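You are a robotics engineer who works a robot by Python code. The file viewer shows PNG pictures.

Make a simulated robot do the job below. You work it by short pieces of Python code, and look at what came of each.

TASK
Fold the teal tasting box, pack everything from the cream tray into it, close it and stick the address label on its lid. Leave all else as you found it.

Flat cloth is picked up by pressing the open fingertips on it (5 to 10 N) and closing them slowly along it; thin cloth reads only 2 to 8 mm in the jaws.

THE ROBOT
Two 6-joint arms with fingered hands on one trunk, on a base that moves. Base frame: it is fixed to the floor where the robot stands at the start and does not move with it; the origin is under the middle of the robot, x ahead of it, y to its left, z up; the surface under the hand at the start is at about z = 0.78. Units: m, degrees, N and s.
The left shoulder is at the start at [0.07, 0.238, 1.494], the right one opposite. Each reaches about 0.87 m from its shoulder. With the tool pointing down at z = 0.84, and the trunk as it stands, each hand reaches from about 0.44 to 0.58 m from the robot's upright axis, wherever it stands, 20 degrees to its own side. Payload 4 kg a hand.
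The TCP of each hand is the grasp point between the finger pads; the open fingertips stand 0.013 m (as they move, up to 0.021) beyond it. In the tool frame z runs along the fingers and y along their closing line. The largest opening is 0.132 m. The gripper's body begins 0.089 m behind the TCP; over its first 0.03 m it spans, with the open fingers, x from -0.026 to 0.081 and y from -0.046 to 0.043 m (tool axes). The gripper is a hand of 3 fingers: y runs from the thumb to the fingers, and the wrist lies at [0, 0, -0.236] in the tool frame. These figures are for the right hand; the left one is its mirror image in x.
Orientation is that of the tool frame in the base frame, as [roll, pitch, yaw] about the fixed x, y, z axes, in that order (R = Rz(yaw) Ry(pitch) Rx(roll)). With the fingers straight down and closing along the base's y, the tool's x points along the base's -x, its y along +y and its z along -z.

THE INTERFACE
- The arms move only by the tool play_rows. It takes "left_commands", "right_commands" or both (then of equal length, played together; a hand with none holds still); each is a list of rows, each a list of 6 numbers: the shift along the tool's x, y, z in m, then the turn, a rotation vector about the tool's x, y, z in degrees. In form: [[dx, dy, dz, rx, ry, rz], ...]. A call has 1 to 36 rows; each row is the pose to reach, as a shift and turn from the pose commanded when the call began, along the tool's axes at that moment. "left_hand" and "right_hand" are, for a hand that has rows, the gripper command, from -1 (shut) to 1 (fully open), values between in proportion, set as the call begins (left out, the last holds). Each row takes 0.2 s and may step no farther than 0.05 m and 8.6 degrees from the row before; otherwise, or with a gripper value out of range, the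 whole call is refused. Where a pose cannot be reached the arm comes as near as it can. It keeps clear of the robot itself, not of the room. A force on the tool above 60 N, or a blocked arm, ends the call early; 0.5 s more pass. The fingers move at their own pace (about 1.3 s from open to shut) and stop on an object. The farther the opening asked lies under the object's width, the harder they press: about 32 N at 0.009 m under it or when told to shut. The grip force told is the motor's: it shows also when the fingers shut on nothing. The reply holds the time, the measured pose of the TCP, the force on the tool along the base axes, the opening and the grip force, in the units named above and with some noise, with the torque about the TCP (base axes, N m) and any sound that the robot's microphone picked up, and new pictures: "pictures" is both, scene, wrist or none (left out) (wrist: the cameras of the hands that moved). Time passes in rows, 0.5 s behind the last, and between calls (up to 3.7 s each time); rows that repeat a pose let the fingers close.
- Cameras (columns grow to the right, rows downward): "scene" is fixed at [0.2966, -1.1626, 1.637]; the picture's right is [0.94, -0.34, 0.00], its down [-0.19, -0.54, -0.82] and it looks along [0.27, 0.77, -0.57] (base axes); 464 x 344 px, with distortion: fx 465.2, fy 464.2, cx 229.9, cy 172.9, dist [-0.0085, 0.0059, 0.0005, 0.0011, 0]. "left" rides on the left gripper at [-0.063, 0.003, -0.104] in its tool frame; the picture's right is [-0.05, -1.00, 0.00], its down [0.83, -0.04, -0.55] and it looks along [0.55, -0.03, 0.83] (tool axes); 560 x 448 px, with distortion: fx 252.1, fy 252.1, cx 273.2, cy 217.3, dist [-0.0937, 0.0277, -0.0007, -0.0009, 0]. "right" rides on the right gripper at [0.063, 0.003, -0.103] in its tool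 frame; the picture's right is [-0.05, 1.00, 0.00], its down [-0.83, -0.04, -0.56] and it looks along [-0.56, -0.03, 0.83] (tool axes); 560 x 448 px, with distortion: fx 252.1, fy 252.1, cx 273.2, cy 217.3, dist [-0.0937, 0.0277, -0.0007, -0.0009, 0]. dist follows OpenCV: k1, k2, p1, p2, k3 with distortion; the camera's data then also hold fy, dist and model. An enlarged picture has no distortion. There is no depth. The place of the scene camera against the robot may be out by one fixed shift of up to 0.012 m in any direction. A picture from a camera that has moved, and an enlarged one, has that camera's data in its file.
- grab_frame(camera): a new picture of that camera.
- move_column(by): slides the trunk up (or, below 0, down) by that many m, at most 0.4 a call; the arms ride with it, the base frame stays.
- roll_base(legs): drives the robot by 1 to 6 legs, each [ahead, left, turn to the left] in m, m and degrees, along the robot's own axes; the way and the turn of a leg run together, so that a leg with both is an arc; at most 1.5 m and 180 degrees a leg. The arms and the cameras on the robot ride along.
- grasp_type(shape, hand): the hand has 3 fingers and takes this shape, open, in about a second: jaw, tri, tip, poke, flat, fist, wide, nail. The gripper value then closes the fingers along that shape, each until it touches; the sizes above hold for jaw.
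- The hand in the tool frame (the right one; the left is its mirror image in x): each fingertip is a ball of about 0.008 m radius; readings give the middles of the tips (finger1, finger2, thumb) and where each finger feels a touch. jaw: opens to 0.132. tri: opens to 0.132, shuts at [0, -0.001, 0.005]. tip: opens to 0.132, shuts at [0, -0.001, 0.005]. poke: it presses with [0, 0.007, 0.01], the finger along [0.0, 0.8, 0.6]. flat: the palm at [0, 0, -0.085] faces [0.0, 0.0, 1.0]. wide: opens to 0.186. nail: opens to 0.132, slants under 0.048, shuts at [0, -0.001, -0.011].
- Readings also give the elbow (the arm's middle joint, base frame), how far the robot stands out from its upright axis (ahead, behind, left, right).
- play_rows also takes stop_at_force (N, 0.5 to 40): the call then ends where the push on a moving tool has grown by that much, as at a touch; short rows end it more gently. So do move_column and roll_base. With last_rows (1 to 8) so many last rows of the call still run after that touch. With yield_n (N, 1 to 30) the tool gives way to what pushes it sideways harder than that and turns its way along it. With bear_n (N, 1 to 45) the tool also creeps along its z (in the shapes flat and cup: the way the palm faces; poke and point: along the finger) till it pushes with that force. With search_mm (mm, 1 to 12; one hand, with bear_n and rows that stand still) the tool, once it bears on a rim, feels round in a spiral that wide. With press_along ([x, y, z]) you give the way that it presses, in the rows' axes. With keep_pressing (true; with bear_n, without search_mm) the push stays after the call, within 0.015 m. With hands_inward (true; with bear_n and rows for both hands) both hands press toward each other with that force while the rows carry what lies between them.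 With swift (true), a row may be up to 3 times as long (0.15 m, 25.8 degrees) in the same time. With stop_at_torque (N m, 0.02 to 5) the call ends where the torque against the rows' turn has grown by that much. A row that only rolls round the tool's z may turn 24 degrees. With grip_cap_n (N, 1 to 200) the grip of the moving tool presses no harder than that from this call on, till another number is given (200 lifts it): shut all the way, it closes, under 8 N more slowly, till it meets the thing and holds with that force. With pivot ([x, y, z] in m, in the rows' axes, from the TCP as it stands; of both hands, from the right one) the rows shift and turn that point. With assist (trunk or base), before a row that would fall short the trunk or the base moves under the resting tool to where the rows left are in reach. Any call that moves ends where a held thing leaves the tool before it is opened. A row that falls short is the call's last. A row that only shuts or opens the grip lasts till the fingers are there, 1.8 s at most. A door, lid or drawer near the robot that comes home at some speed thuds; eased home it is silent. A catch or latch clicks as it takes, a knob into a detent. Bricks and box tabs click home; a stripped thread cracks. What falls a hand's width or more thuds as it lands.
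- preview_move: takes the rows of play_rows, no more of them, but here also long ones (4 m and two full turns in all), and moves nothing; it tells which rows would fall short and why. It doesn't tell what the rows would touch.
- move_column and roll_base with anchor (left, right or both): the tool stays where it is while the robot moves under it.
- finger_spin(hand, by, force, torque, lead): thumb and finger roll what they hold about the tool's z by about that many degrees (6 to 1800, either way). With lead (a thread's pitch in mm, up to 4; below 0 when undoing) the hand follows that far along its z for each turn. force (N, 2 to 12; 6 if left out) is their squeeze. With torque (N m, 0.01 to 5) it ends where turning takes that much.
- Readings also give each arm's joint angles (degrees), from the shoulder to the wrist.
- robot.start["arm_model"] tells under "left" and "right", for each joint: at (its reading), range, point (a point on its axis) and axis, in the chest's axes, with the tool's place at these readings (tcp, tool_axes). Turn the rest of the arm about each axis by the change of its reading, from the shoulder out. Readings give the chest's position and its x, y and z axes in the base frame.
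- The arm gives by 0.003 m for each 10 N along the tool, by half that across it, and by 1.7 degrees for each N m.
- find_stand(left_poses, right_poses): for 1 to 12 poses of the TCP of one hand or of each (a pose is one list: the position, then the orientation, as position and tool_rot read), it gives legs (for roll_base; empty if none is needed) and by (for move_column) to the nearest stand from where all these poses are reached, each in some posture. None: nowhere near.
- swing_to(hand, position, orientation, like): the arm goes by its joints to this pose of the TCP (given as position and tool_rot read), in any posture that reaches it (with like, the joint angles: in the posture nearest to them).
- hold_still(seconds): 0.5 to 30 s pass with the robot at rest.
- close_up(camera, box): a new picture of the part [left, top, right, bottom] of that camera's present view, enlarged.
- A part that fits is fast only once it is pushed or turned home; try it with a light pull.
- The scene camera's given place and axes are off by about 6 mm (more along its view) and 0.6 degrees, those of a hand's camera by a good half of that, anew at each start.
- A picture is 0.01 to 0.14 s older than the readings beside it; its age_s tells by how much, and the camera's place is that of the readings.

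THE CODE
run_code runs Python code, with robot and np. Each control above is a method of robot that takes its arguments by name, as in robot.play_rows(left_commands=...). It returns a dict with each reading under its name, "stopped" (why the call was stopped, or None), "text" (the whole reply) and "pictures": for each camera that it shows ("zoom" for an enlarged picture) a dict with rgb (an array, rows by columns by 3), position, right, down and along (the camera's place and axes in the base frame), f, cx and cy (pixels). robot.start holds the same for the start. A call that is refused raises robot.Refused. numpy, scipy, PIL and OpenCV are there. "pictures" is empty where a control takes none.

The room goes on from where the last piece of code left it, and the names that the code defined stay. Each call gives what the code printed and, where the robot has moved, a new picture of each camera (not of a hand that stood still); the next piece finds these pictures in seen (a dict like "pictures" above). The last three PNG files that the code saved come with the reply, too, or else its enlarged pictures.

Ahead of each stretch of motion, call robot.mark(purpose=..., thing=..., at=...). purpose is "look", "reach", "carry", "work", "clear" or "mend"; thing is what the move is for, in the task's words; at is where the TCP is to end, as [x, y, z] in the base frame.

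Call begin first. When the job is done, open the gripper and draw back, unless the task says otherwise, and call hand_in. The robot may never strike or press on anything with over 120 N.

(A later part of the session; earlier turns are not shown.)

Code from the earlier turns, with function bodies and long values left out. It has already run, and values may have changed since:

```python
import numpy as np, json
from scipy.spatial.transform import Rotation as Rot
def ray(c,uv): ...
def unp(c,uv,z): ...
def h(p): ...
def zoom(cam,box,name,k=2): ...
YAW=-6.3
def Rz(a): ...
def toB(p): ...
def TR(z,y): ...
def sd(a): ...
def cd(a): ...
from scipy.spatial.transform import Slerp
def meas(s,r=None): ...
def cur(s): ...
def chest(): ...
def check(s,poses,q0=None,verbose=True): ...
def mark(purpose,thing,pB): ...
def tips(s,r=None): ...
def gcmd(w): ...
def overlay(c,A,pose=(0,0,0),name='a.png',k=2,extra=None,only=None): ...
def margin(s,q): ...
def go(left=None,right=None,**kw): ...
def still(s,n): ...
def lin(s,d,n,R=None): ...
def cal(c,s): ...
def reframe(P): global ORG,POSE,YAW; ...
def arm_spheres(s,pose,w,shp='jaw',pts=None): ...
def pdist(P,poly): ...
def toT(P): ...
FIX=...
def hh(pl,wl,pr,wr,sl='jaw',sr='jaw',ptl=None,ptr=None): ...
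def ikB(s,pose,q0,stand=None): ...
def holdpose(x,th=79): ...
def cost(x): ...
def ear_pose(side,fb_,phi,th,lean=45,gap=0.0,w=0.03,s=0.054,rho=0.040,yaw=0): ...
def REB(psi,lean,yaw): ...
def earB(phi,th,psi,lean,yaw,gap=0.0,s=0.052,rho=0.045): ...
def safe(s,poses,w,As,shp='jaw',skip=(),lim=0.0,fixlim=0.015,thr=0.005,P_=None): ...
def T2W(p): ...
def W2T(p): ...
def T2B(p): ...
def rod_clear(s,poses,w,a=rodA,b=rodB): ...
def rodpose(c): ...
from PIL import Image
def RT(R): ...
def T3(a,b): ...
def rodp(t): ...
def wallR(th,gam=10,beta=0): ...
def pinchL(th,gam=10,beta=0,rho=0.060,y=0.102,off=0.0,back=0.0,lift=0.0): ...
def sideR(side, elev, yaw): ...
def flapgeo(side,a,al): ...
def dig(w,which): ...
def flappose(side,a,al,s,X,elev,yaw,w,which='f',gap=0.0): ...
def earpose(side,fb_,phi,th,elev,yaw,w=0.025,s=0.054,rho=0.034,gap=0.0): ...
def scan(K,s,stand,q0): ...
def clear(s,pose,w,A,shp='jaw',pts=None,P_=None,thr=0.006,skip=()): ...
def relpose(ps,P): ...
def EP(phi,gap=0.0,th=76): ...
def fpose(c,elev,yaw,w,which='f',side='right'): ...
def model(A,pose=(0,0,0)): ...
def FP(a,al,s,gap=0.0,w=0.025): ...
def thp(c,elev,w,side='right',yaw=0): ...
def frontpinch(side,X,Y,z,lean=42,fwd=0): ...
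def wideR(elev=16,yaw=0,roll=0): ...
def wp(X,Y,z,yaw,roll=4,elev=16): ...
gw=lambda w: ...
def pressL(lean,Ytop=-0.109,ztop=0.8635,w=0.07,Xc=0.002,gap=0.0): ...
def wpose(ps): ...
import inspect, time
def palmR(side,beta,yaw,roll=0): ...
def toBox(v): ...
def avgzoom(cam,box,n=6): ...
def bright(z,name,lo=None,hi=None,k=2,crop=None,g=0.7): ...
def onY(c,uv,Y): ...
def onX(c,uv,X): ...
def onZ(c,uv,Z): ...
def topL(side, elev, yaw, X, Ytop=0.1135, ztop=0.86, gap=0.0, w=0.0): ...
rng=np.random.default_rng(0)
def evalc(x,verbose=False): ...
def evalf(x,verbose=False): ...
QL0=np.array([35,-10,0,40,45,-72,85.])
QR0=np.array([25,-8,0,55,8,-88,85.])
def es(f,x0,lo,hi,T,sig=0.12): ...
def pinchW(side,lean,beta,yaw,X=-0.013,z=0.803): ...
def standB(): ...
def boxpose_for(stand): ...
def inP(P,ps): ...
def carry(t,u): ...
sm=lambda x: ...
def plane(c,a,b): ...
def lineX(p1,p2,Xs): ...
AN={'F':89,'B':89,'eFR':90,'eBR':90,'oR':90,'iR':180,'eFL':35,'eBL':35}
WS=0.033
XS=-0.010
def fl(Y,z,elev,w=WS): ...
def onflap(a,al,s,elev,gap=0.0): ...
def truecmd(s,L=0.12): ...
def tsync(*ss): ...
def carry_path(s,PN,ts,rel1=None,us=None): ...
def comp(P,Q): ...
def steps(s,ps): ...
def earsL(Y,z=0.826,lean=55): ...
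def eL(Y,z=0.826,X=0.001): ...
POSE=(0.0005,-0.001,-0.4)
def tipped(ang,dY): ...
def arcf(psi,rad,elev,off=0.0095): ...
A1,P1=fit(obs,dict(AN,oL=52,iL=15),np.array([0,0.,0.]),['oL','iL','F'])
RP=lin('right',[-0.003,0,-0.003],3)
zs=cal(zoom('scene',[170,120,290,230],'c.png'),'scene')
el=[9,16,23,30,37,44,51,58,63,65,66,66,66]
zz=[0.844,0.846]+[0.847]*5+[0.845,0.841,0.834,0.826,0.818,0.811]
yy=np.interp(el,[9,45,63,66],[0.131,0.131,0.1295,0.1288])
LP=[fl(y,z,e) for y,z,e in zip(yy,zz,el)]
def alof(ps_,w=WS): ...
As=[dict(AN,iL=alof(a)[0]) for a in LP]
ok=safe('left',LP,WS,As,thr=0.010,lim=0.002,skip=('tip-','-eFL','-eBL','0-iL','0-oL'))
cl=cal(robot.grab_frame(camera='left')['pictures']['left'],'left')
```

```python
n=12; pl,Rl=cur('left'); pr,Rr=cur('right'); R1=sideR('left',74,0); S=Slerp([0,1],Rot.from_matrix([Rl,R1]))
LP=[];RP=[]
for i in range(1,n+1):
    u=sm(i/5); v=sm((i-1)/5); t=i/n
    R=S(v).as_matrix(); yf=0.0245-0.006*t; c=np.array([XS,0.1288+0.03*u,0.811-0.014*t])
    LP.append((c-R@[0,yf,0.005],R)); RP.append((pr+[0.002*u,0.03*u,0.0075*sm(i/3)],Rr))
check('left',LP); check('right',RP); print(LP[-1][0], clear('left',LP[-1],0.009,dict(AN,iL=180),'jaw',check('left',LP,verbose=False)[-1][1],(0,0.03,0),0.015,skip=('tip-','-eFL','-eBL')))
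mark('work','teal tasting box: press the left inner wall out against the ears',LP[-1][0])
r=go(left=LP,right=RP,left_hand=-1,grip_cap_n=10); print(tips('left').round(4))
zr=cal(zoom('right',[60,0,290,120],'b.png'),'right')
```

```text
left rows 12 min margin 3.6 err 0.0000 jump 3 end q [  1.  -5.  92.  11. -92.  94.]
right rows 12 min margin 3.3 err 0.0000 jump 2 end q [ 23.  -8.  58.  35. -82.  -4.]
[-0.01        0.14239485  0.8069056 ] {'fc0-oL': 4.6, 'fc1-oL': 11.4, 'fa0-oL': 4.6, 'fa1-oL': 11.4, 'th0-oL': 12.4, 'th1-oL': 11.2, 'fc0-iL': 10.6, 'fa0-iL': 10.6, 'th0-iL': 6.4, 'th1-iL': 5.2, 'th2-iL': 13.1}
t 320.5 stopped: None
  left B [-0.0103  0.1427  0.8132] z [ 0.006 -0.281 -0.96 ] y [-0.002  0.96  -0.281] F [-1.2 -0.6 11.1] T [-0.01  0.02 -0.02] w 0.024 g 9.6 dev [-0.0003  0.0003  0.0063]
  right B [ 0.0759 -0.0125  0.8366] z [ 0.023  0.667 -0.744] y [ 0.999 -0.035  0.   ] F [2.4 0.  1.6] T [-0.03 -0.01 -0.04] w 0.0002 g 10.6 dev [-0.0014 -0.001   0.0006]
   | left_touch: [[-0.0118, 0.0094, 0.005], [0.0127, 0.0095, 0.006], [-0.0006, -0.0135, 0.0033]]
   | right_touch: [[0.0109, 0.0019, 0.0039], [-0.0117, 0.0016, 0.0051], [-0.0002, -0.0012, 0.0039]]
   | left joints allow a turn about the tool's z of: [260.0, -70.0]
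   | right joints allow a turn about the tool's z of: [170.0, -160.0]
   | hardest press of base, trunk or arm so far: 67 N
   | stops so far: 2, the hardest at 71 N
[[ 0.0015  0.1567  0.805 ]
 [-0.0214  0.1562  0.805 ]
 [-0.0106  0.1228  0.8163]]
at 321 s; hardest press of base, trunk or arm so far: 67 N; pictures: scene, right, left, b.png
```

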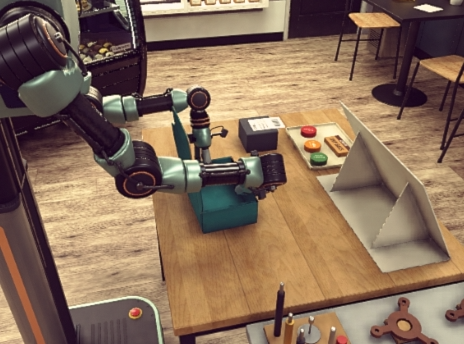

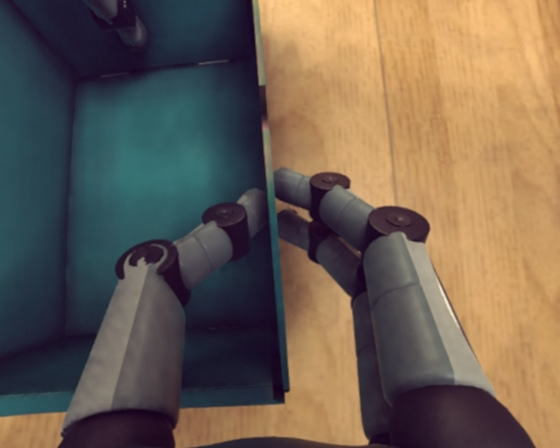

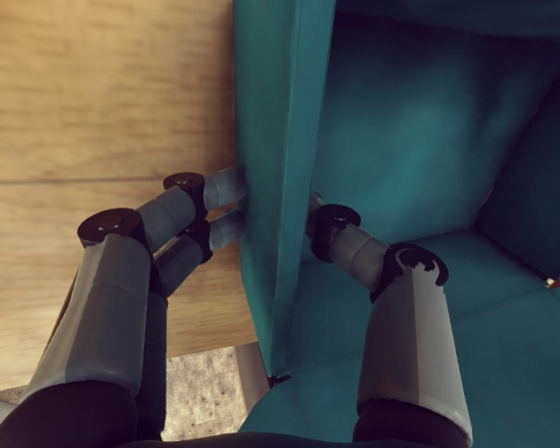

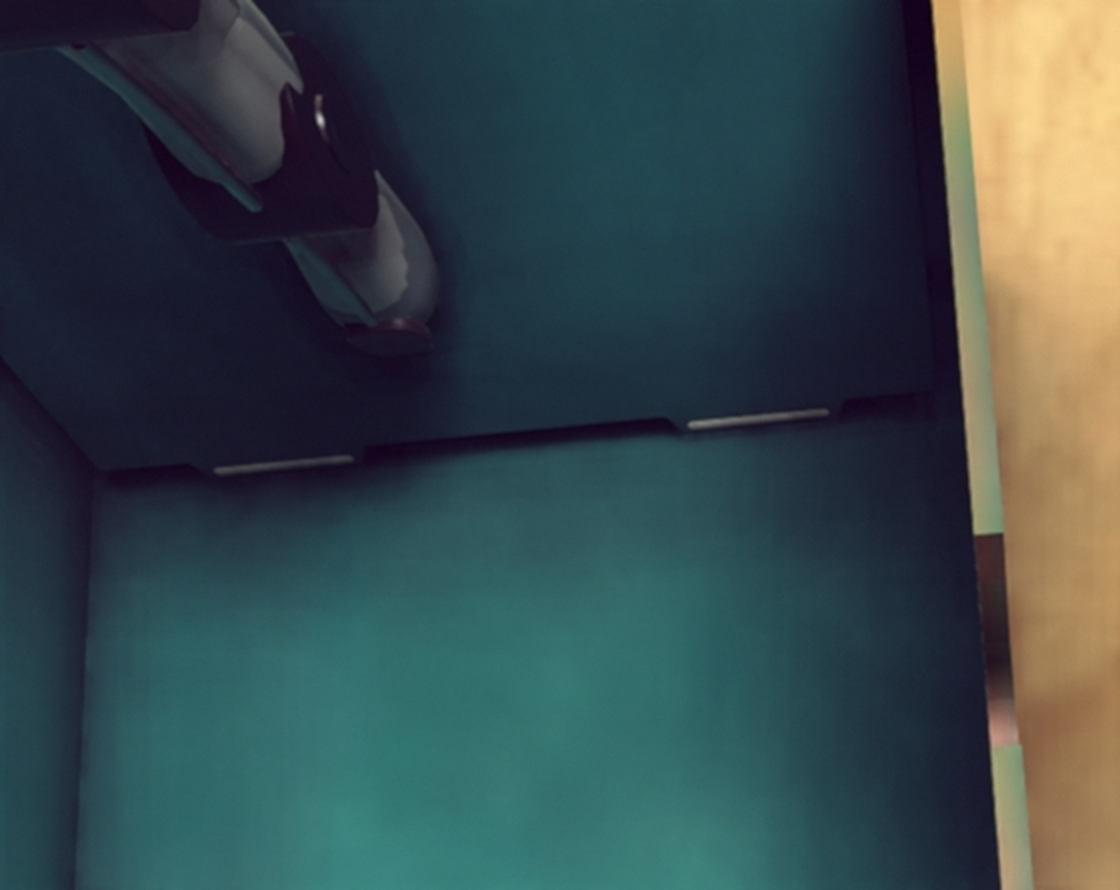

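```python
reframe((0,0.029,0))
r=go(left=lin('left',[0,0.001,-0.008],3),left_hand=-1,grip_cap_n=4); print(tips('left').round(4))
dz=toB(meas('left')[0])[2]-cur('left')[0][2]
ps=lin('left',[0,0.002,dz],2); ps+=[ps[-1]]*10
r=go(left=ps,left_hand=-1,grip_cap_n=32); print(tips('left').round(4))
zr=cal(zoom('right',[60,0,290,120],'b.png'),'right')
```

```text
frame [ 0.6246 -0.1429  0.    ] -2.41 robot at [-0.443 -0.001  1.367]
t 321.6 stopped: None
  left B [-0.0092  0.112   0.8036] z [ 0.006 -0.281 -0.96 ] y [-0.002  0.96  -0.281] F [-0.4 -0.8  9.4] T [-0.02 -0.   -0.01] w 0.0249 g 3.6 dev [ 0.0008 -0.0024  0.0047]
  right B [ 0.0759 -0.0415  0.8365] z [ 0.021  0.667 -0.744] y [ 0.999 -0.034 -0.001] F [ 1.2 -1.1  1.9] T [ 0.01  0.   -0.02] w 0.0002 g 10.0 dev [-0.0014 -0.001   0.0005]
   | left_touch: [[-0.0125, 0.0122, 0.0073], [0.0119, 0.0121, 0.0062], [-0.0005, -0.0165, 0.0041]]
   | right_touch: [[0.0111, 0.0023, 0.0045], [-0.012, 0.0018, 0.0045], [-0.0001, -0.0006, 0.0044]]
   | left joints allow a turn about the tool's z of: [260.0, -70.0]
   | hardest press of base, trunk or arm so far: 67 N
   | stops so far: 2, the hardest at 71 N
[[ 0.0024  0.1275  0.794 ]
 [-0.0206  0.1283  0.7941]
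 [-0.009   0.0896  0.8068]]
t 324.1 stopped: None
  left B [-0.0096  0.1157  0.8029] z [-0.001 -0.271 -0.963] y [-0.002  0.963 -0.271] F [-1.6  2.2  0. ] T [0.18 0.03 0.  ] w 0.0176 g 32.3 dev [ 0.0004 -0.0007 -0.0007]
  right B [ 0.0759 -0.0416  0.8364] z [ 0.018  0.666 -0.745] y [ 1.    -0.031 -0.004] F [ 0.3 -1.2  2.5] T [-0.01 -0.01  0.  ] w 0.0002 g 10.0 dev [-0.0014 -0.0011  0.0004]
   | left_mean force: [-0.57, 1.35, 0.14]
   | left_touch: [[-0.0116, 0.0073, 0.005], [0.0106, 0.0075, 0.0052], [0.0005, -0.0051, -0.0019]]
   | right_mean force: [0.29, -0.89, 2.7]
   | right_touch: [[0.012, 0.0009, 0.0044], [-0.0126, 0.0005, 0.0049], [0.0002, -0.0018, 0.004]]
   | left joints allow a turn about the tool's z of: [260.0, -70.0]
   | hardest press of base, trunk or arm so far: 67 N
   | stops so far: 2, the hardest at 71 N
[[ 0.0023  0.1262  0.7967]
 [-0.0215  0.1257  0.7957]
 [-0.0097  0.1063  0.8049]]
at 324 s; hardest press of base, trunk or arm so far: 67 N; pictures: scene, left, b.png
```

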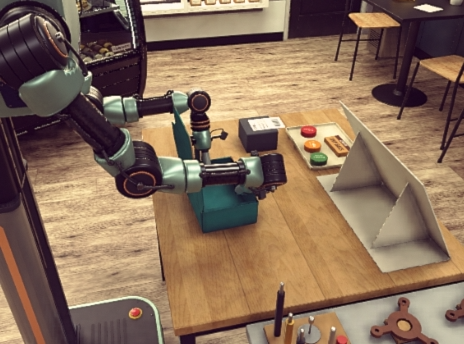

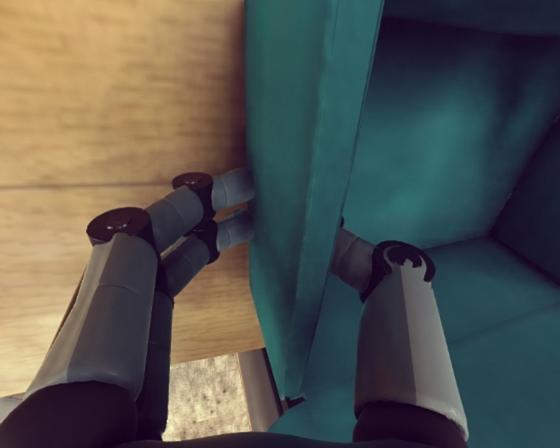

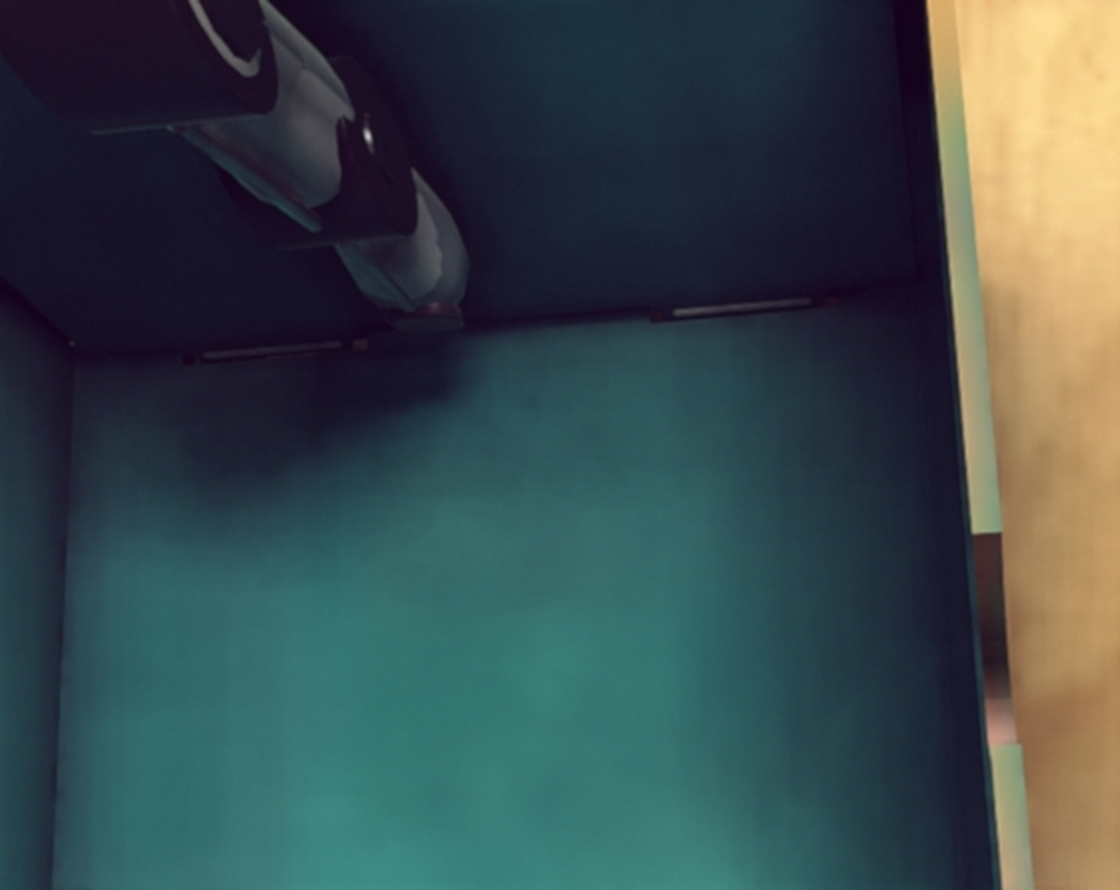

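```python
za=avgzoom('right',[180,20,260,70],5); bright(za,'a.png')
zb=avgzoom('right',[85,30,165,80],5); bright(zb,'b.png')
zc=avgzoom('left',[255,350,335,414],3); bright(zc,'c.png')
```

```text
at 324 s; hardest press of base, trunk or arm so far: 67 N; pictures: a.png, b.png, c.png
```

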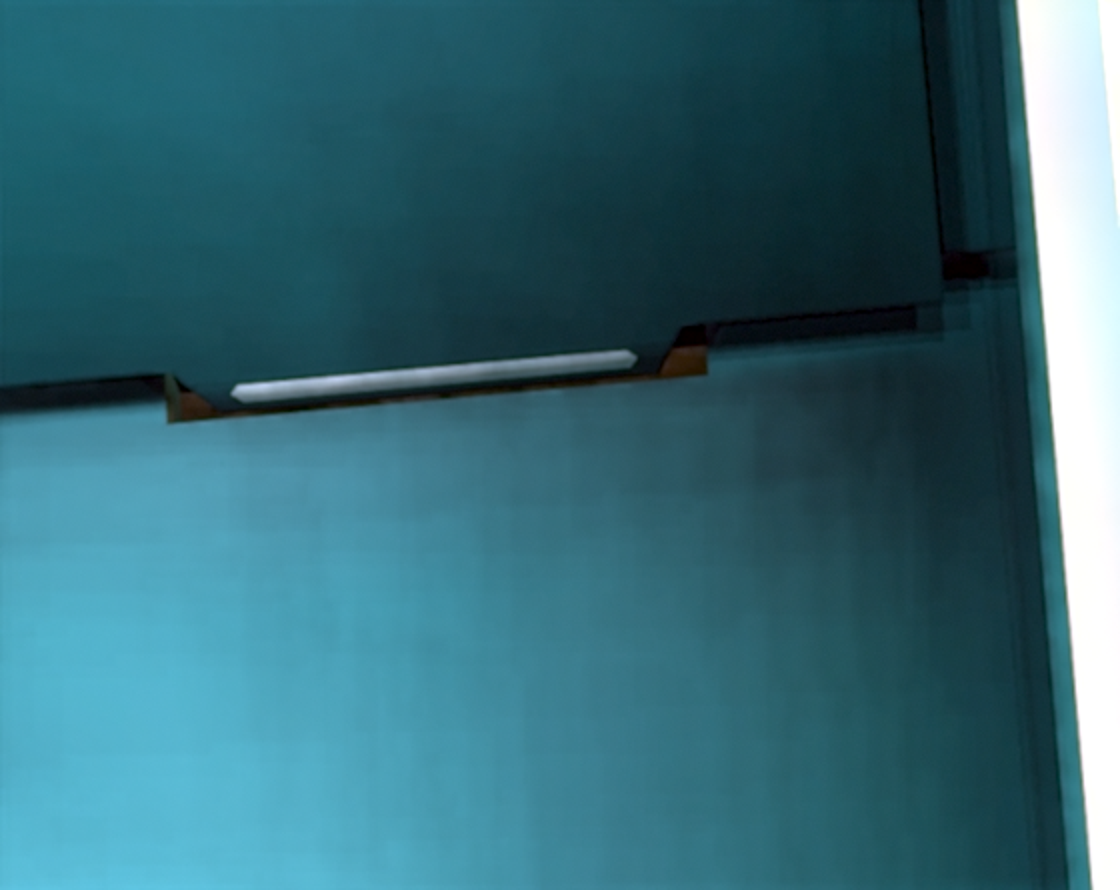

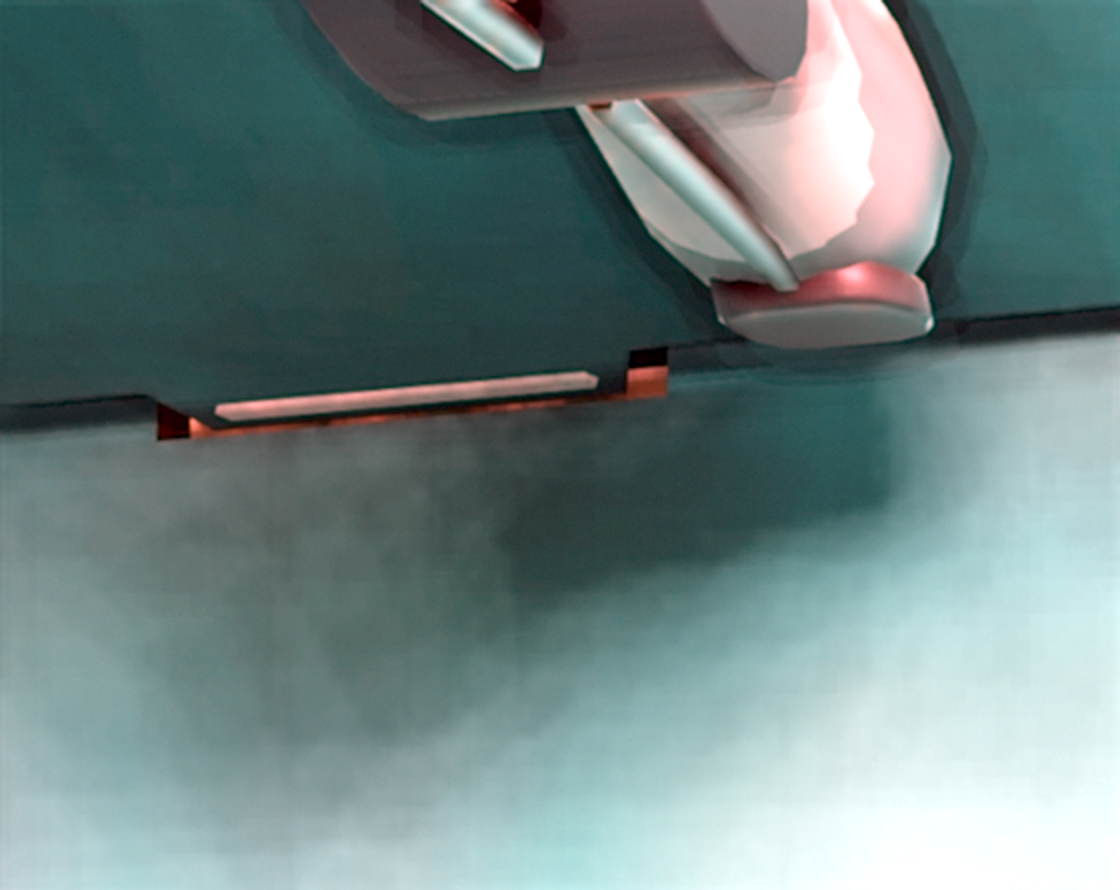

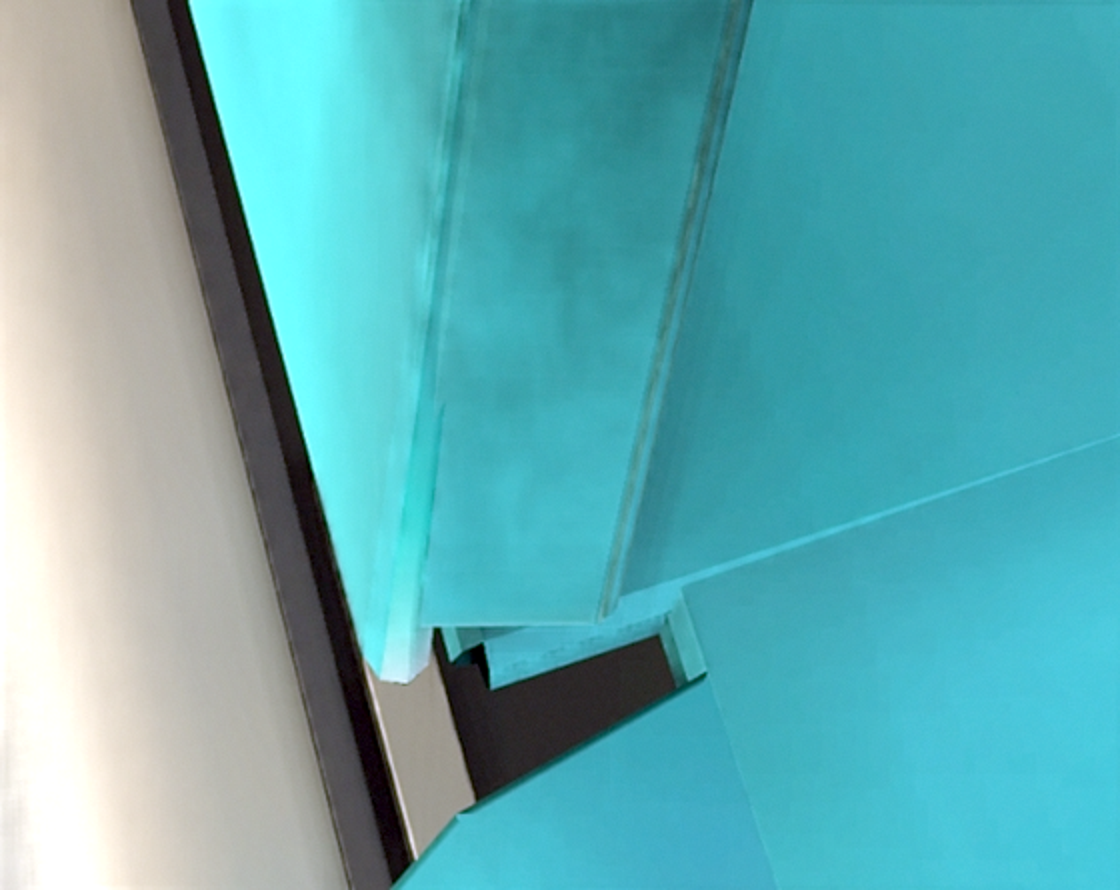

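```python
AN={'F':87.5,'B':86,'eFR':90,'eBR':90,'oR':90,'iR':180,'eFL':90,'eBL':90,'oL':90,'iL':180}
MM=model(AN,(0,0,0)); LIDP={k:MM[k] for k in ('lid','T','dL','dR')}
def topT(side,elev,yaw,X,Y,z): R=sideR(side,elev,yaw); return np.array([X,Y,z])-R@[0,-0.001,0.001],R
def evalm(x,verbose=False):
    sx,sy,hd,cz,el,yw,Xp,lean,beta,ry=x
    st=(sx,sy,hd,cz); PR=topT('right',el,yw,Xp,0.111,0.862); PL=pinchW('left',lean,beta,ry,-0.0097,0.803)
    qr,e1,pr=ikB('right',PR,QL0,st); ql,e2,pl=ikB('left',PL,QR0,st)
    qd,e3,_=ikB('right',(PR[0]-[0,0,0.02],PR[1]),qr,st)
    mr=margin('right',qr)-e1*1000; ml=margin('left',ql)-e2*1000
    ml=min(ml,(ql[3]-20)/2); mr=min(mr,(qd[3]-15)/2-e3*1000)
    nr,P,r=arm_spheres('right',PR,0.0,'jaw',pr); nl,Q,q=arm_spheres('left',PL,0.009,'jaw',pl)
    D=np.linalg.norm(P[:,None]-Q[None],axis=2)-r[:,None]-q[None]
    S=np.vstack([P,Q]); rr=np.r_[r,q]
    c=min((pdist(S,v)-rr).min() for v in LIDP.values())*1000; f=(pdist(P,MM['F'])-r).min()*1000
    if verbose: print(np.round(x,3).tolist(),'\n ml %.1f mr %.1f lid %.1f F %.1f hh %.1f'%(ml,mr,c,f,D.min()*1000),ql.round(),qr.round())
    return min(ml*3,mr*3,c,f*2+6,D.min()*1000*1.3)
evalm([-0.503,-0.157,21,1.367,35,-10,0.039,15,0,0],True); evalm([-0.503,-0.157,21,1.367,35,-10,0.039,15,0,8],True)
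lo3=np.array([-0.54,-0.25,10,1.366,28,-20,0.035,12,-3,0]); hi3=np.array([-0.44,-0.05,26,1.368,38,5,0.046,16.5,3,6])
b,x,n=es(evalm,[-0.503,-0.157,21,1.367,35,-10,0.041,15,0,2],lo3,hi3,25); print(b); evalm(x,True); XC=x
```

```text
[-0.503, -0.157, 21.0, 1.367, 35.0, -10.0, 0.039, 15.0, 0.0, 0.0] 
 ml 5.3 mr -4.2 lid 15.7 F 5.5 hh 19.9 [ 38. -10.   0.  36.   7. -79.  74.] [ 38. -10.   0.  30.  52. -62.  83.]
[-0.503, -0.157, 21.0, 1.367, 35.0, -10.0, 0.039, 15.0, 0.0, 8.0] 
 ml 5.3 mr -4.2 lid 15.7 F 5.5 hh 14.7 [ 38. -10.   0.  36.   7. -79.  82.] [ 38. -10.   0.  30.  52. -62.  83.]
14.6999640682496
[-0.501, -0.149, 20.988, 1.367, 32.516, -7.212, 0.038, 13.946, 2.912, 1.201] 
 ml 5.0 mr 4.9 lid 14.9 F 9.4 hh 14.7 [ 42. -11.   0.  30.   5. -79.  77.] [ 33.  -9.   0.  38.  54. -62.  84.]
at 324 s; hardest press of base, trunk or arm so far: 67 N; pictures: none, as the robot has not moved
```

```python
evalm([-0.498,-0.152,21,1.367,33,-8,0.039,15.7,0,0],True)
tsync()
PN=boxpose_for([-0.498,-0.152,21]); print(PN,toT(np.array([[PN[0],PN[1],0.78]])))
pr0,Rr0=cur('right'); PRS=topT('right',33,-8,0.039,0.111,0.862); WAITb=(PRS[0]+[0,-0.075,0.06],PRS[1]); SR=Slerp([0,1],Rot.from_matrix([Rr0,WAITb[1]]))
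R1=[(pr0,Rr0),(pr0+[0,-0.004,0.012],Rr0),(pr0+[0,-0.012,0.035],Rr0),(pr0+[0,-0.018,0.055],Rr0)]
N=14; ts=[sm(i/(N-2)) for i in range(1,N+1)]; LP,PP=carry_path('left',PN,ts)
RP=[]
for i in range(1,N+1):
    u=0.5*(i/N)+0.5*sm(i/N); v=sm((i-3)/(N-3)); pb=R1[-1][0]*(1-v)+WAITb[0]*v; pb[2]=R1[-1][0][2]+(WAITb[0][2]-R1[-1][0][2])*sm(i/5)
    RP.append(inP(PP[i-1],(pb,SR(u).as_matrix())))
oR=check('right',R1+RP)[4:]; oL=check('left',LP)
Rr=Rot.from_matrix([R1[-1][1]]+[a[1] for a in RP]); print(np.degrees((Rr[:-1].inv()*Rr[1:]).magnitude()).round(1))
for i in range(N):
    w=max(0,0.03-0.006*i)
    print(i,'m%.0f'%margin('right',oR[i][0]),clear('right',RP[i],w,AN,'jaw',oR[i][1],PP[i],0.02),'| m%.0f'%margin('left',oL[i][0]),clear('left',LP[i],0.009,AN,'jaw',oL[i][1],PP[i],0.02,skip=('tip-','0-','1-','eFL','eBL','-iL','-oL')),hh(LP[i],0.009,RP[i],w,ptl=oL[i][1],ptr=oR[i][1])[2])
```

```text
[-0.498, -0.152, 21.0, 1.367, 33.0, -8.0, 0.039, 15.7, 0.0, 0.0] 
 ml 4.6 mr 4.7 lid 17.6 F 7.5 hh 19.5 [ 36. -10.   0.  39.   7. -81.  74.] [ 33.  -9.   0.  38.  54. -63.  84.]
[  0.07515361  -0.06988043 -24.74650329] [[ 0.11140169 -0.00871266  0.78      ]]
right rows 18 min margin 3.3 err 0.0000 jump 9 end q [ 21.  -3.  69.  53. -78.  98.]
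left rows 14 min margin 1.5 err 0.0000 jump 7 end q [ 37. -10.  39.   8. -81.  74.]
[4.  5.7 7.1 8.2 9.  9.5 9.7 9.5 9.1 8.3 7.3 6.  4.8 3.6]
0 m5 {} | m5 {} 142.9
1 m6 {} | m4 {} 145.1
2 m7 {} | m3 {} 148.4
3 m9 {} | m3 {} 149.8
4 m10 {} | m2 {} 146.3
5 m11 {} | m2 {} 139.0
6 m11 {} | m2 {} 128.4
7 m11 {} | m3 {} 116.8
8 m10 {} | m4 {} 104.1
9 m10 {} | m4 {} 91.1
10 m9 {} | m5 {} 79.6
11 m8 {} | m5 {} 70.4
12 m8 {} | m5 {} 64.3
13 m8 {} | m5 {} 62.3
at 324 s; hardest press of base, trunk or arm so far: 67 N; pictures: scene
```

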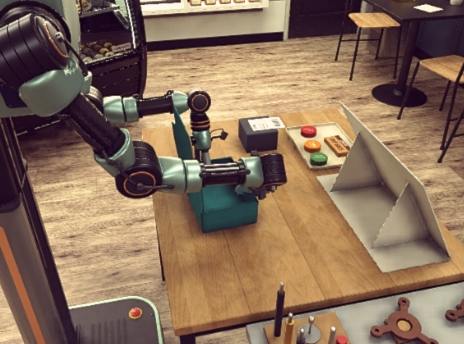

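```python
mark('clear','teal tasting box: front wall',R1[-1][0])
r=go(left=still('left',4),right=R1,right_hand=gcmd(0.028),left_hand=-1,grip_cap_n=10)
if r and 'click' not in r['text'] and not r['stopped']:
    N=17; ts=[sm(i/(N-3)) for i in range(1,N+1)]; LP,PP=carry_path('left',PN,ts); RP=[]
    for i in range(1,N+1):
        u=0.55*(i/N)+0.45*sm(i/N); v=sm((i-3)/(N-3)); pb=R1[-1][0]*(1-v)+WAITb[0]*v; pb[2]=R1[-1][0][2]+(WAITb[0][2]-R1[-1][0][2])*sm(i/5)
        RP.append(inP(PP[i-1],(pb,SR(u).as_matrix())))
    print(steps('right',RP))
    mark('reach','teal tasting box: top of the left side wall (the left hand turns the box for it)',RP[-1][0])
    r=go(left=LP,right=RP,right_hand=-1)
    if r and not r['stopped']: reframe(PN)
    print(r['right_fingertips'],tips('left').round(4))
    cl=cal(robot.grab_frame(camera='left')['pictures']['left'],'left'); overlay(cl,AN,POSE,'a.png',only=['oL','F','B','base'])
    cr=cal(robot.grab_frame(camera='right')['pictures']['right'],'right'); overlay(cr,AN,POSE,'b.png',only=['oL','F','B','base','slotL0','slotL1'],extra=tips('left'))
```

```text
t 326.9 stopped: None
  left B [-0.0092  0.1154  0.8032] z [-0.002 -0.276 -0.961] y [-0.005  0.961 -0.276] F [ 0.2  0.1 -0.2] T [0.03 0.   0.01] w 0.0132 g 10.0 dev [ 0.0008 -0.0018 -0.0003]
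  right B [ 0.0784 -0.0573  0.8914] z [ 0.019  0.666 -0.745] y [ 0.999 -0.033 -0.004] F [ 0.1  0.  -0.7] T [-0.01 -0.02  0.  ] w 0.0279 g 0.0 dev [0.0011 0.0011 0.0005]
   | left_touch: [[-0.0113, 0.0053, 0.0063], [0.0107, 0.0051, 0.0057], [-0.0004, -0.0074, 0.0005]]
   | left joints allow a turn about the tool's z of: [260.0, -70.0]
   | right joints allow a turn about the tool's z of: [170.0, -170.0]
   | heard: click, click
   | hardest press of base, trunk or arm so far: 67 N
   | stops so far: 2, the hardest at 71 N
at 327 s; hardest press of base, trunk or arm so far: 67 N; pictures: scene, right, left
```

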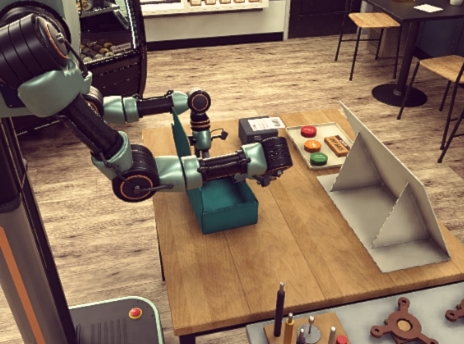

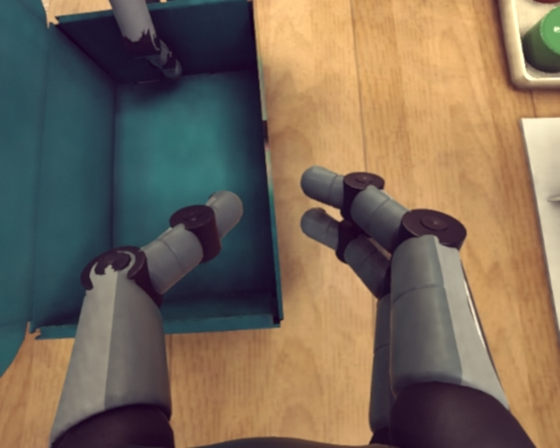

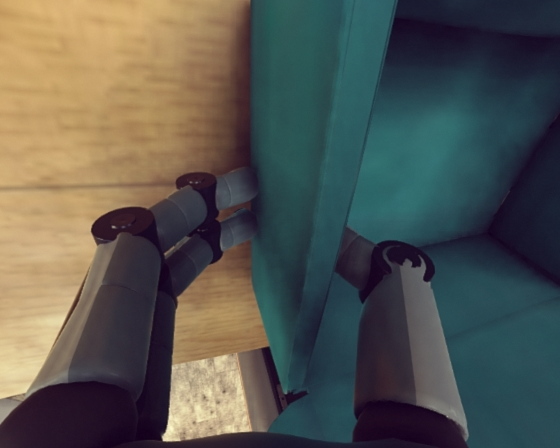

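```python
zt=cal(avgzoom('scene',[280,112,364,175],3),'scene'); zt['rgb']=zt['rgb'].astype(np.uint8); Image.fromarray(zt['rgb']).resize((zt['rgb'].shape[1]*2,zt['rgb'].shape[0]*2),Image.LANCZOS).save('a.png')
zd=cal(avgzoom('scene',[228,105,300,159],3),'scene'); zd['rgb']=zd['rgb'].astype(np.uint8); Image.fromarray(zd['rgb']).resize((zd['rgb'].shape[1]*2,zd['rgb'].shape[0]*2),Image.LANCZOS).save('b.png')
za=avgzoom('right',[120,50,260,110],3); bright(za,'c.png')
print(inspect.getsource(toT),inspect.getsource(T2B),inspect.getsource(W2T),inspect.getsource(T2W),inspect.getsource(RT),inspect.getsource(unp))
```

```text
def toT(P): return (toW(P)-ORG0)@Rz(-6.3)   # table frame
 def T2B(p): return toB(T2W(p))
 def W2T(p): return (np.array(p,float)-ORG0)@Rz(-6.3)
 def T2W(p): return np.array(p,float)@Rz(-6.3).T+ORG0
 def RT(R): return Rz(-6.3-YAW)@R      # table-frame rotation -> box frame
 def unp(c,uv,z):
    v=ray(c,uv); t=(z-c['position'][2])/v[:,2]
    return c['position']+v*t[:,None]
at 327 s; hardest press of base, trunk or arm so far: 67 N; pictures: a.png, b.png, c.png
```

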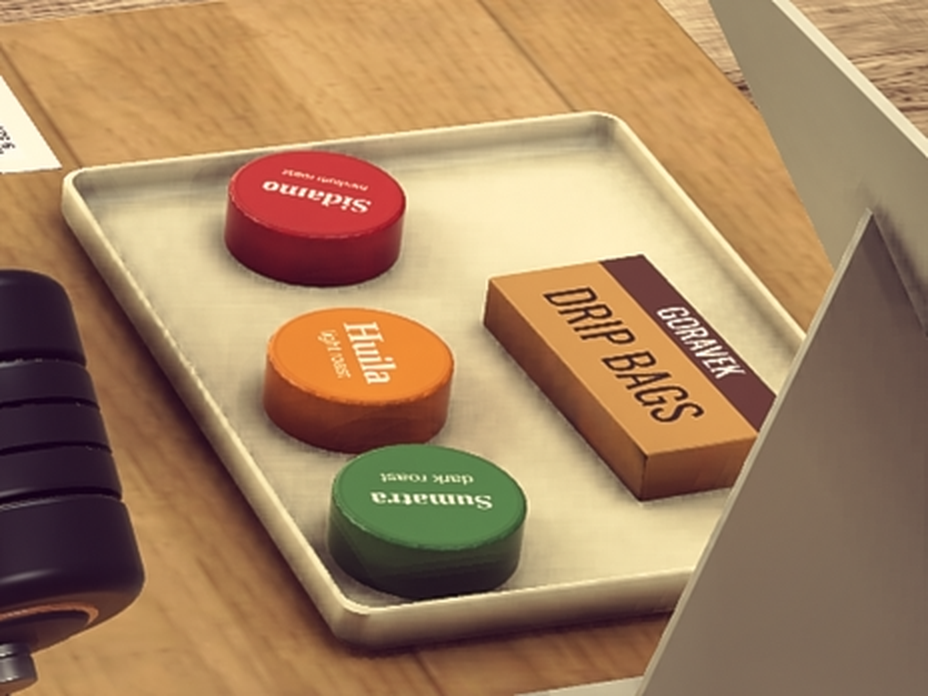

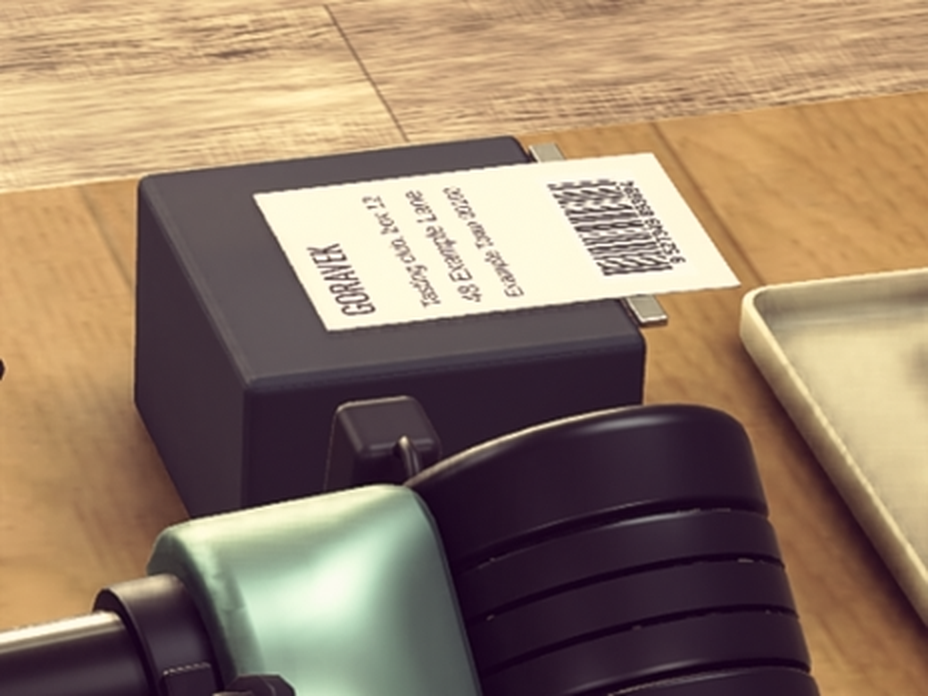

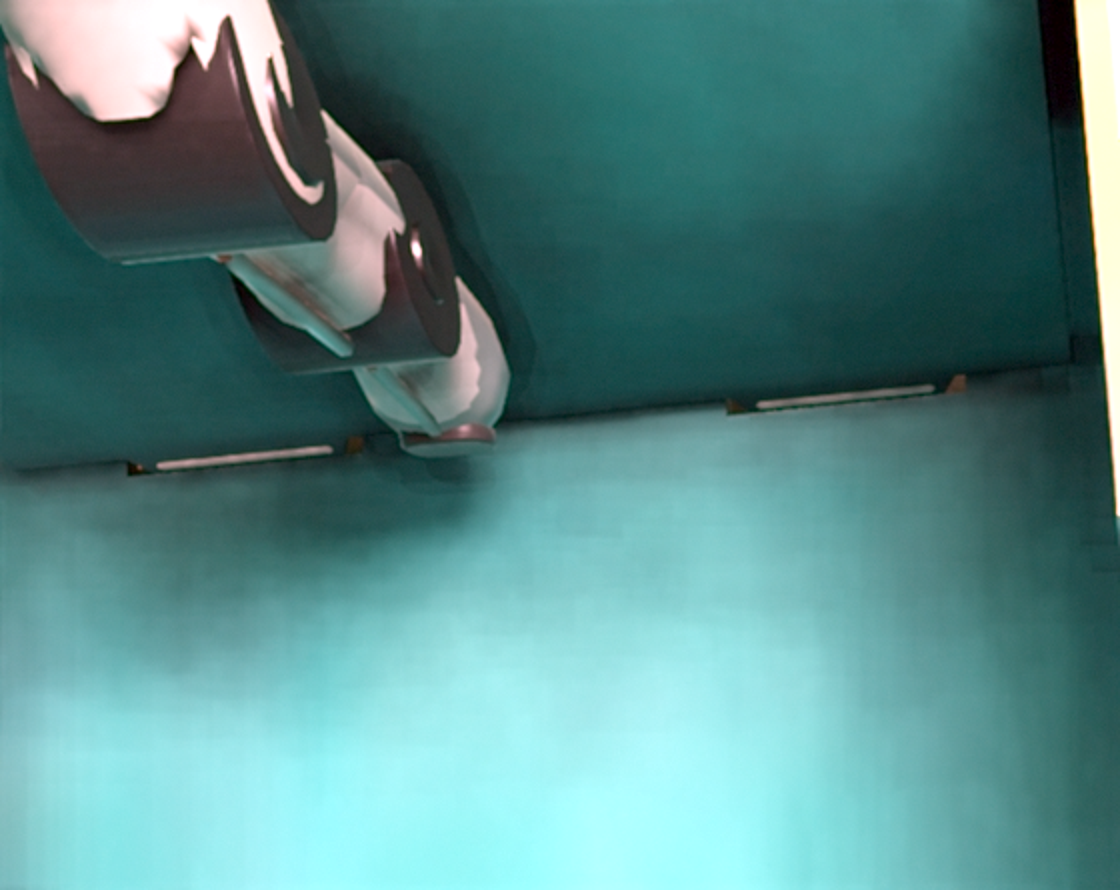

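```python
def U(c,uv,z): return W2T(unp(c,h(uv),z)[0])
def height(c,top,bot,zb):
    b=unp(c,h(bot),zb)[0]; d=ray(c,h(top))[0]; o=c['position']; t=((b-o)[:2]@d[:2])/(d[:2]@d[:2]); return (o+t*d)[2]
print('heights',height(zt,(316,237),(314,286),0.784),height(zt,(360,404),(357,452),0.784),height(zt,(430,548),(426,597),0.784),'carton',height(zt,(646,455),(641,498),0.784),height(zt,(490,279),(485,321),0.784),'rim',height(zt,(355,612),(352,648),0.78))
for n,c,l,r_ in (('red',(316,194),(227,198),(406,196)),('orange',(360,355),(267,357),(454,355)),('green',(430,495),(332,497),(527,497))):
    print(n,U(zt,c,0.806).round(4),np.linalg.norm(U(zt,l,0.806)-U(zt,r_,0.806)).round(4))
C=[U(zt,uv,0.803) for uv in ((490,279),(642,255),(646,455))]; print(np.round(C,4),np.linalg.norm(C[1]-C[0]),np.linalg.norm(C[2]-C[0]),np.degrees(np.arctan2(*(C[2]-C[0])[[1,0]])))
print('tray',[U(zt,uv,0.796).round(3) for uv in ((66,176),(612,112),(352,614))])
print('label',[U(zd,uv,0.854).round(4) for uv in ((254,194),(652,153),(741,285),(328,330))])
print('bar',[U(zd,uv,0.853).round(4) for uv in ((530,147),(556,144),(641,322),(667,318))],'disp',[U(zd,uv,0.853).round(4) for uv in ((140,178),(517,137),(645,335),(247,384))], height(zd,(140,178),(135,400),0.78))
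zs=cal(zoom('scene',[300,90,464,280],'a.png'),'scene')
```

```text
heights 0.8023616539850777 0.8014817419733063 0.8014371928464145 carton 0.7995600272324297 0.7997331784263381 rim 0.792814366021914
red [0.4322 0.3681 0.806 ] 0.0591
orange [0.4085 0.2693 0.806 ] 0.0587
green [0.399  0.1888 0.806 ] 0.0585
[[0.4688 0.3085 0.803 ]
 [0.5228 0.3116 0.803 ]
 [0.4738 0.1992 0.803 ]] 0.054085749222903726 0.10935982712489678 -87.35352659039285
tray [array([0.362, 0.415, 0.796]), array([0.559, 0.415, 0.796]), array([0.359, 0.148, 0.796])]
label [array([0.2118, 0.4019, 0.854 ]), array([0.3259, 0.3999, 0.854 ]), array([0.3257, 0.3233, 0.854 ]), array([0.2113, 0.3248, 0.854 ])]
bar [array([0.2944, 0.4128, 0.853 ]), array([0.302 , 0.4128, 0.853 ]), array([0.2939, 0.3119, 0.853 ]), array([0.3013, 0.3124, 0.853 ])] disp [array([0.184 , 0.4197, 0.853 ]), array([0.2927, 0.4192, 0.853 ]), array([0.2928, 0.3051, 0.853 ]), array([0.1836, 0.304 , 0.853 ])] 0.8510596689036295
at 327 s; hardest press of base, trunk or arm so far: 67 N; pictures: a.png
```

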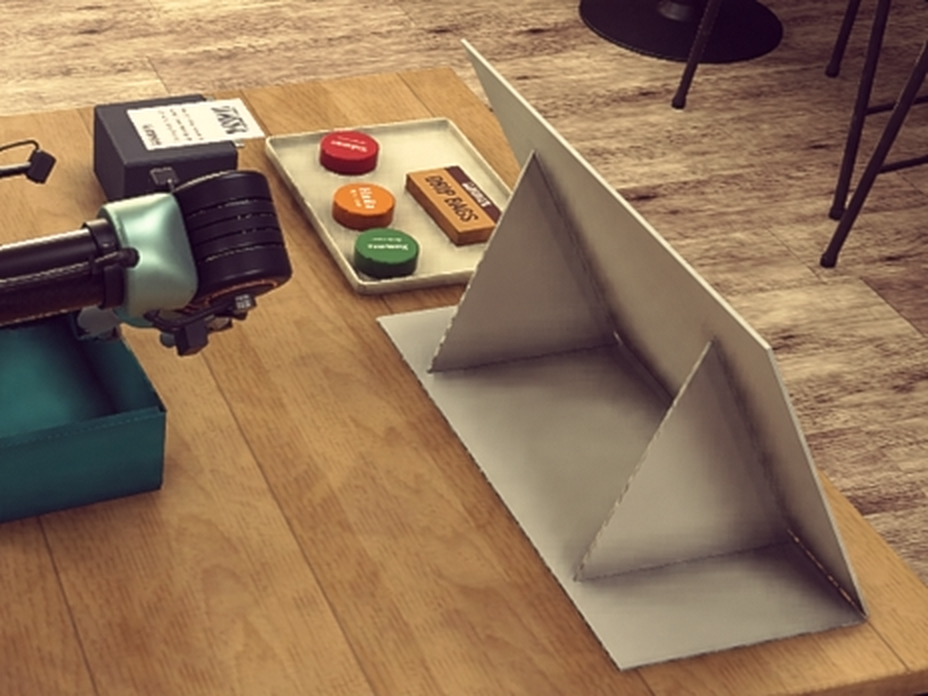

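```python
def onTY(c,uv,Y):
    o=W2T(c['position']); d=Rz(-6.3).T@ray(c,h(uv))[0]; return o+d*(Y-o[1])/d[1]
nl,nr_,fr=U(zs,(378,318),0.782),U(zs,(622,667),0.782),U(zs,(865,620),0.782); print(nl.round(3),nr_.round(3),fr.round(3))
tr=onTY(zs,(770,345),fr[1]); tl=onTY(zs,(465,41),nl[1]); print(tr.round(3),tl.round(3))
g0=U(zs,(430,373),0.783); g1=U(zs,(620,345),0.783); g2=onTY(zs,(534,152),g0[1]); print(g0.round(3),g1.round(3),g2.round(3))
IT={n:U(zt,c,0.802) for n,c in (('red',(316,194)),('orange',(360,355)),('green',(430,495)))}
C=[U(zt,uv,0.800) for uv in ((490,279),(642,255),(646,455))]; IT['carton']=(C[1]+C[2])/2; print({k:v.round(4) for k,v in IT.items()})
cp,cR=chest(); print('robot T',W2T(cp).round(3),'box T',toT(np.array([[0,0,0.78]])).round(3),YAW+6.3)
```

```text
[0.363 0.115 0.782] [ 0.37  -0.305  0.782] [ 0.557 -0.304  0.782]
[ 0.412 -0.304  1.044] [0.406 0.115 1.043]
[0.375 0.03  0.783] [0.549 0.03  0.783] [0.433 0.03  0.987]
{'red': array([0.4351, 0.3746, 0.802 ]), 'orange': array([0.4113, 0.2753, 0.802 ]), 'green': array([0.4018, 0.1945, 0.802 ]), 'carton': array([0.5008, 0.2599, 0.8   ])}
robot T [-0.408  0.026  1.366] box T [[0.032 0.056 0.78 ]] 3.8866264549002536
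at 327 s; hardest press of base, trunk or arm so far: 67 N; pictures: none, as the robot has not moved
```

```python
FIX['sign']=([0.36,-0.31,0.78],[0.56,0.118,1.048]); FIX['disp']=([0.182,0.302,0.78],[0.303,0.422,0.855]); FIX['tray']=([0.355,0.143,0.78],[0.562,0.42,0.794])
def downR(ang,lean=0.0):
    # closing line (thumb->fingers) at heading ang; lean>0 tips the wrist toward the left hand's camera side
    y=np.array([cd(ang),sd(ang),0]); camd=np.array([sd(ang),-cd(ang),0]); return TR(-cd(lean)*np.array([0,0,1.])-sd(lean)*camd,y)
R=downR(90,8); print(R.round(2))
AN={'F':87.5,'B':86,'eFR':90,'eBR':90,'oR':90,'iR':180,'eFL':90,'eBL':90,'oL':90,'iL':180}; MM=model(AN,(0,0,0)); LIDP={k:MM[k] for k in ('lid','T','dL','dR')}
def walld(P,r):
    zz=np.clip(P[:,2],0.783,None); top=np.clip(P[:,2]-0.858,0,None); hh_=np.minimum(zz,0.858)-0.783
    dx=np.minimum(0.0745+hh_*0.03-P[:,0],P[:,0]+0.0745+hh_*0.055); dy=0.1105-np.abs(P[:,1]); d=np.minimum(dx,dy)
    return (np.where(top>0,np.hypot(np.maximum(d,0),top),d)-r).min()
def itemd(P,r,it):
    q=P[:,:2]-it[1]; top=np.clip(P[:,2]-0.801,0,None)
    if it[0]=='tin': d=np.linalg.norm(q,axis=1)-0.0295
    else:
        q=np.abs(q@Rz(it[2])[:2,:2])-[0.027,0.0545]; d=np.linalg.norm(np.maximum(q,0),axis=1)+np.minimum(q.max(1),0)
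    return (np.hypot(np.maximum(d,0),top)+np.minimum(d,0)*(top==0)-r).min()
def outline(it):
    if it[0]=='tin': a=np.linspace(0,2*np.pi,24,endpoint=False); q=0.0295*np.c_[np.cos(a),np.sin(a)]
    else:
        q=np.array([[x,y] for x in (-0.027,0.027) for y in np.linspace(-0.0545,0.0545,9)]+[[x,y] for y in (-0.0545,0.0545) for x in (-0.013,0,0.013)])@Rz(it[2])[:2,:2].T
    return np.c_[q+it[1],np.full(len(q),0.79)]
KIND=['tin','tin','tin','carton']
def layout(x,verbose=False):
    x=np.reshape(x,(4,4)); its=[]; worst=9; 
    for k in range(4):
        X,Y,ang,lean=x[k]; it=(KIND[k],np.array([X,Y]),ang); w=0.068 if k<3 else 0.064
        n,P,r=arm_spheres('left',(np.array([X,Y,0.7985]),downR(ang,lean)),w,'jaw'); O=outline(it)
        a=walld(P,r); b=min((pdist(P,v)-r).min() for v in LIDP.values())*0.5; c=min([9]+[itemd(P,r,j) for j in its]); d=min([walld(O,0)]+[itemd(O,0,j) for j in its])
        its.append(it); m=min(a,b,c,d); worst=min(worst,m)
        if verbose: print(KIND[k],x[k].round(3),'wall %.1f lid %.1f digits %.1f item %.1f'%(a*1000,b*2000,min(c,.099)*1000,d*1000))
    return worst*1000
x0=np.array([[0.0,-0.076,0,0],[0.038,-0.022,90,0],[-0.03,-0.02,90,8],[0.0,0.04,90,0]]).ravel()
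sc=np.tile([0.004,0.004,6,2],4); x=x0.copy(); b=layout(x); t=time.time(); sg=1
while time.time()-t<45:
    y=x+sc*sg*rng.normal(size=16)*(rng.random(16)<0.3); y[3::4]=np.clip(y[3::4],-9,9); v=layout(y)
    if v>=b: x,b=y,v
    sg=np.exp(rng.normal()*0.7-0.5)
print(b); layout(x,True); XL=x.reshape(4,4)
```

```text
[[-0.99  0.   -0.14]
 [ 0.    1.    0.  ]
 [ 0.14  0.   -0.99]]
5.581161275552471
tin [-0.006 -0.075  8.411 -6.387] wall 7.4 lid 11.6 digits 99.0 item 5.7
tin [ 0.04  -0.03  90.537 -8.469] wall 14.5 lid 43.1 digits 7.8 item 5.6
tin [-0.04  -0.017 71.508  9.   ] wall 12.3 lid 15.4 digits 11.3 item 5.8
carton [ 0.01   0.038 80.355  9.   ] wall 5.9 lid 64.7 digits 6.0 item 5.7
at 327 s; hardest press of base, trunk or arm so far: 67 N; pictures: none, as the robot has not moved
```

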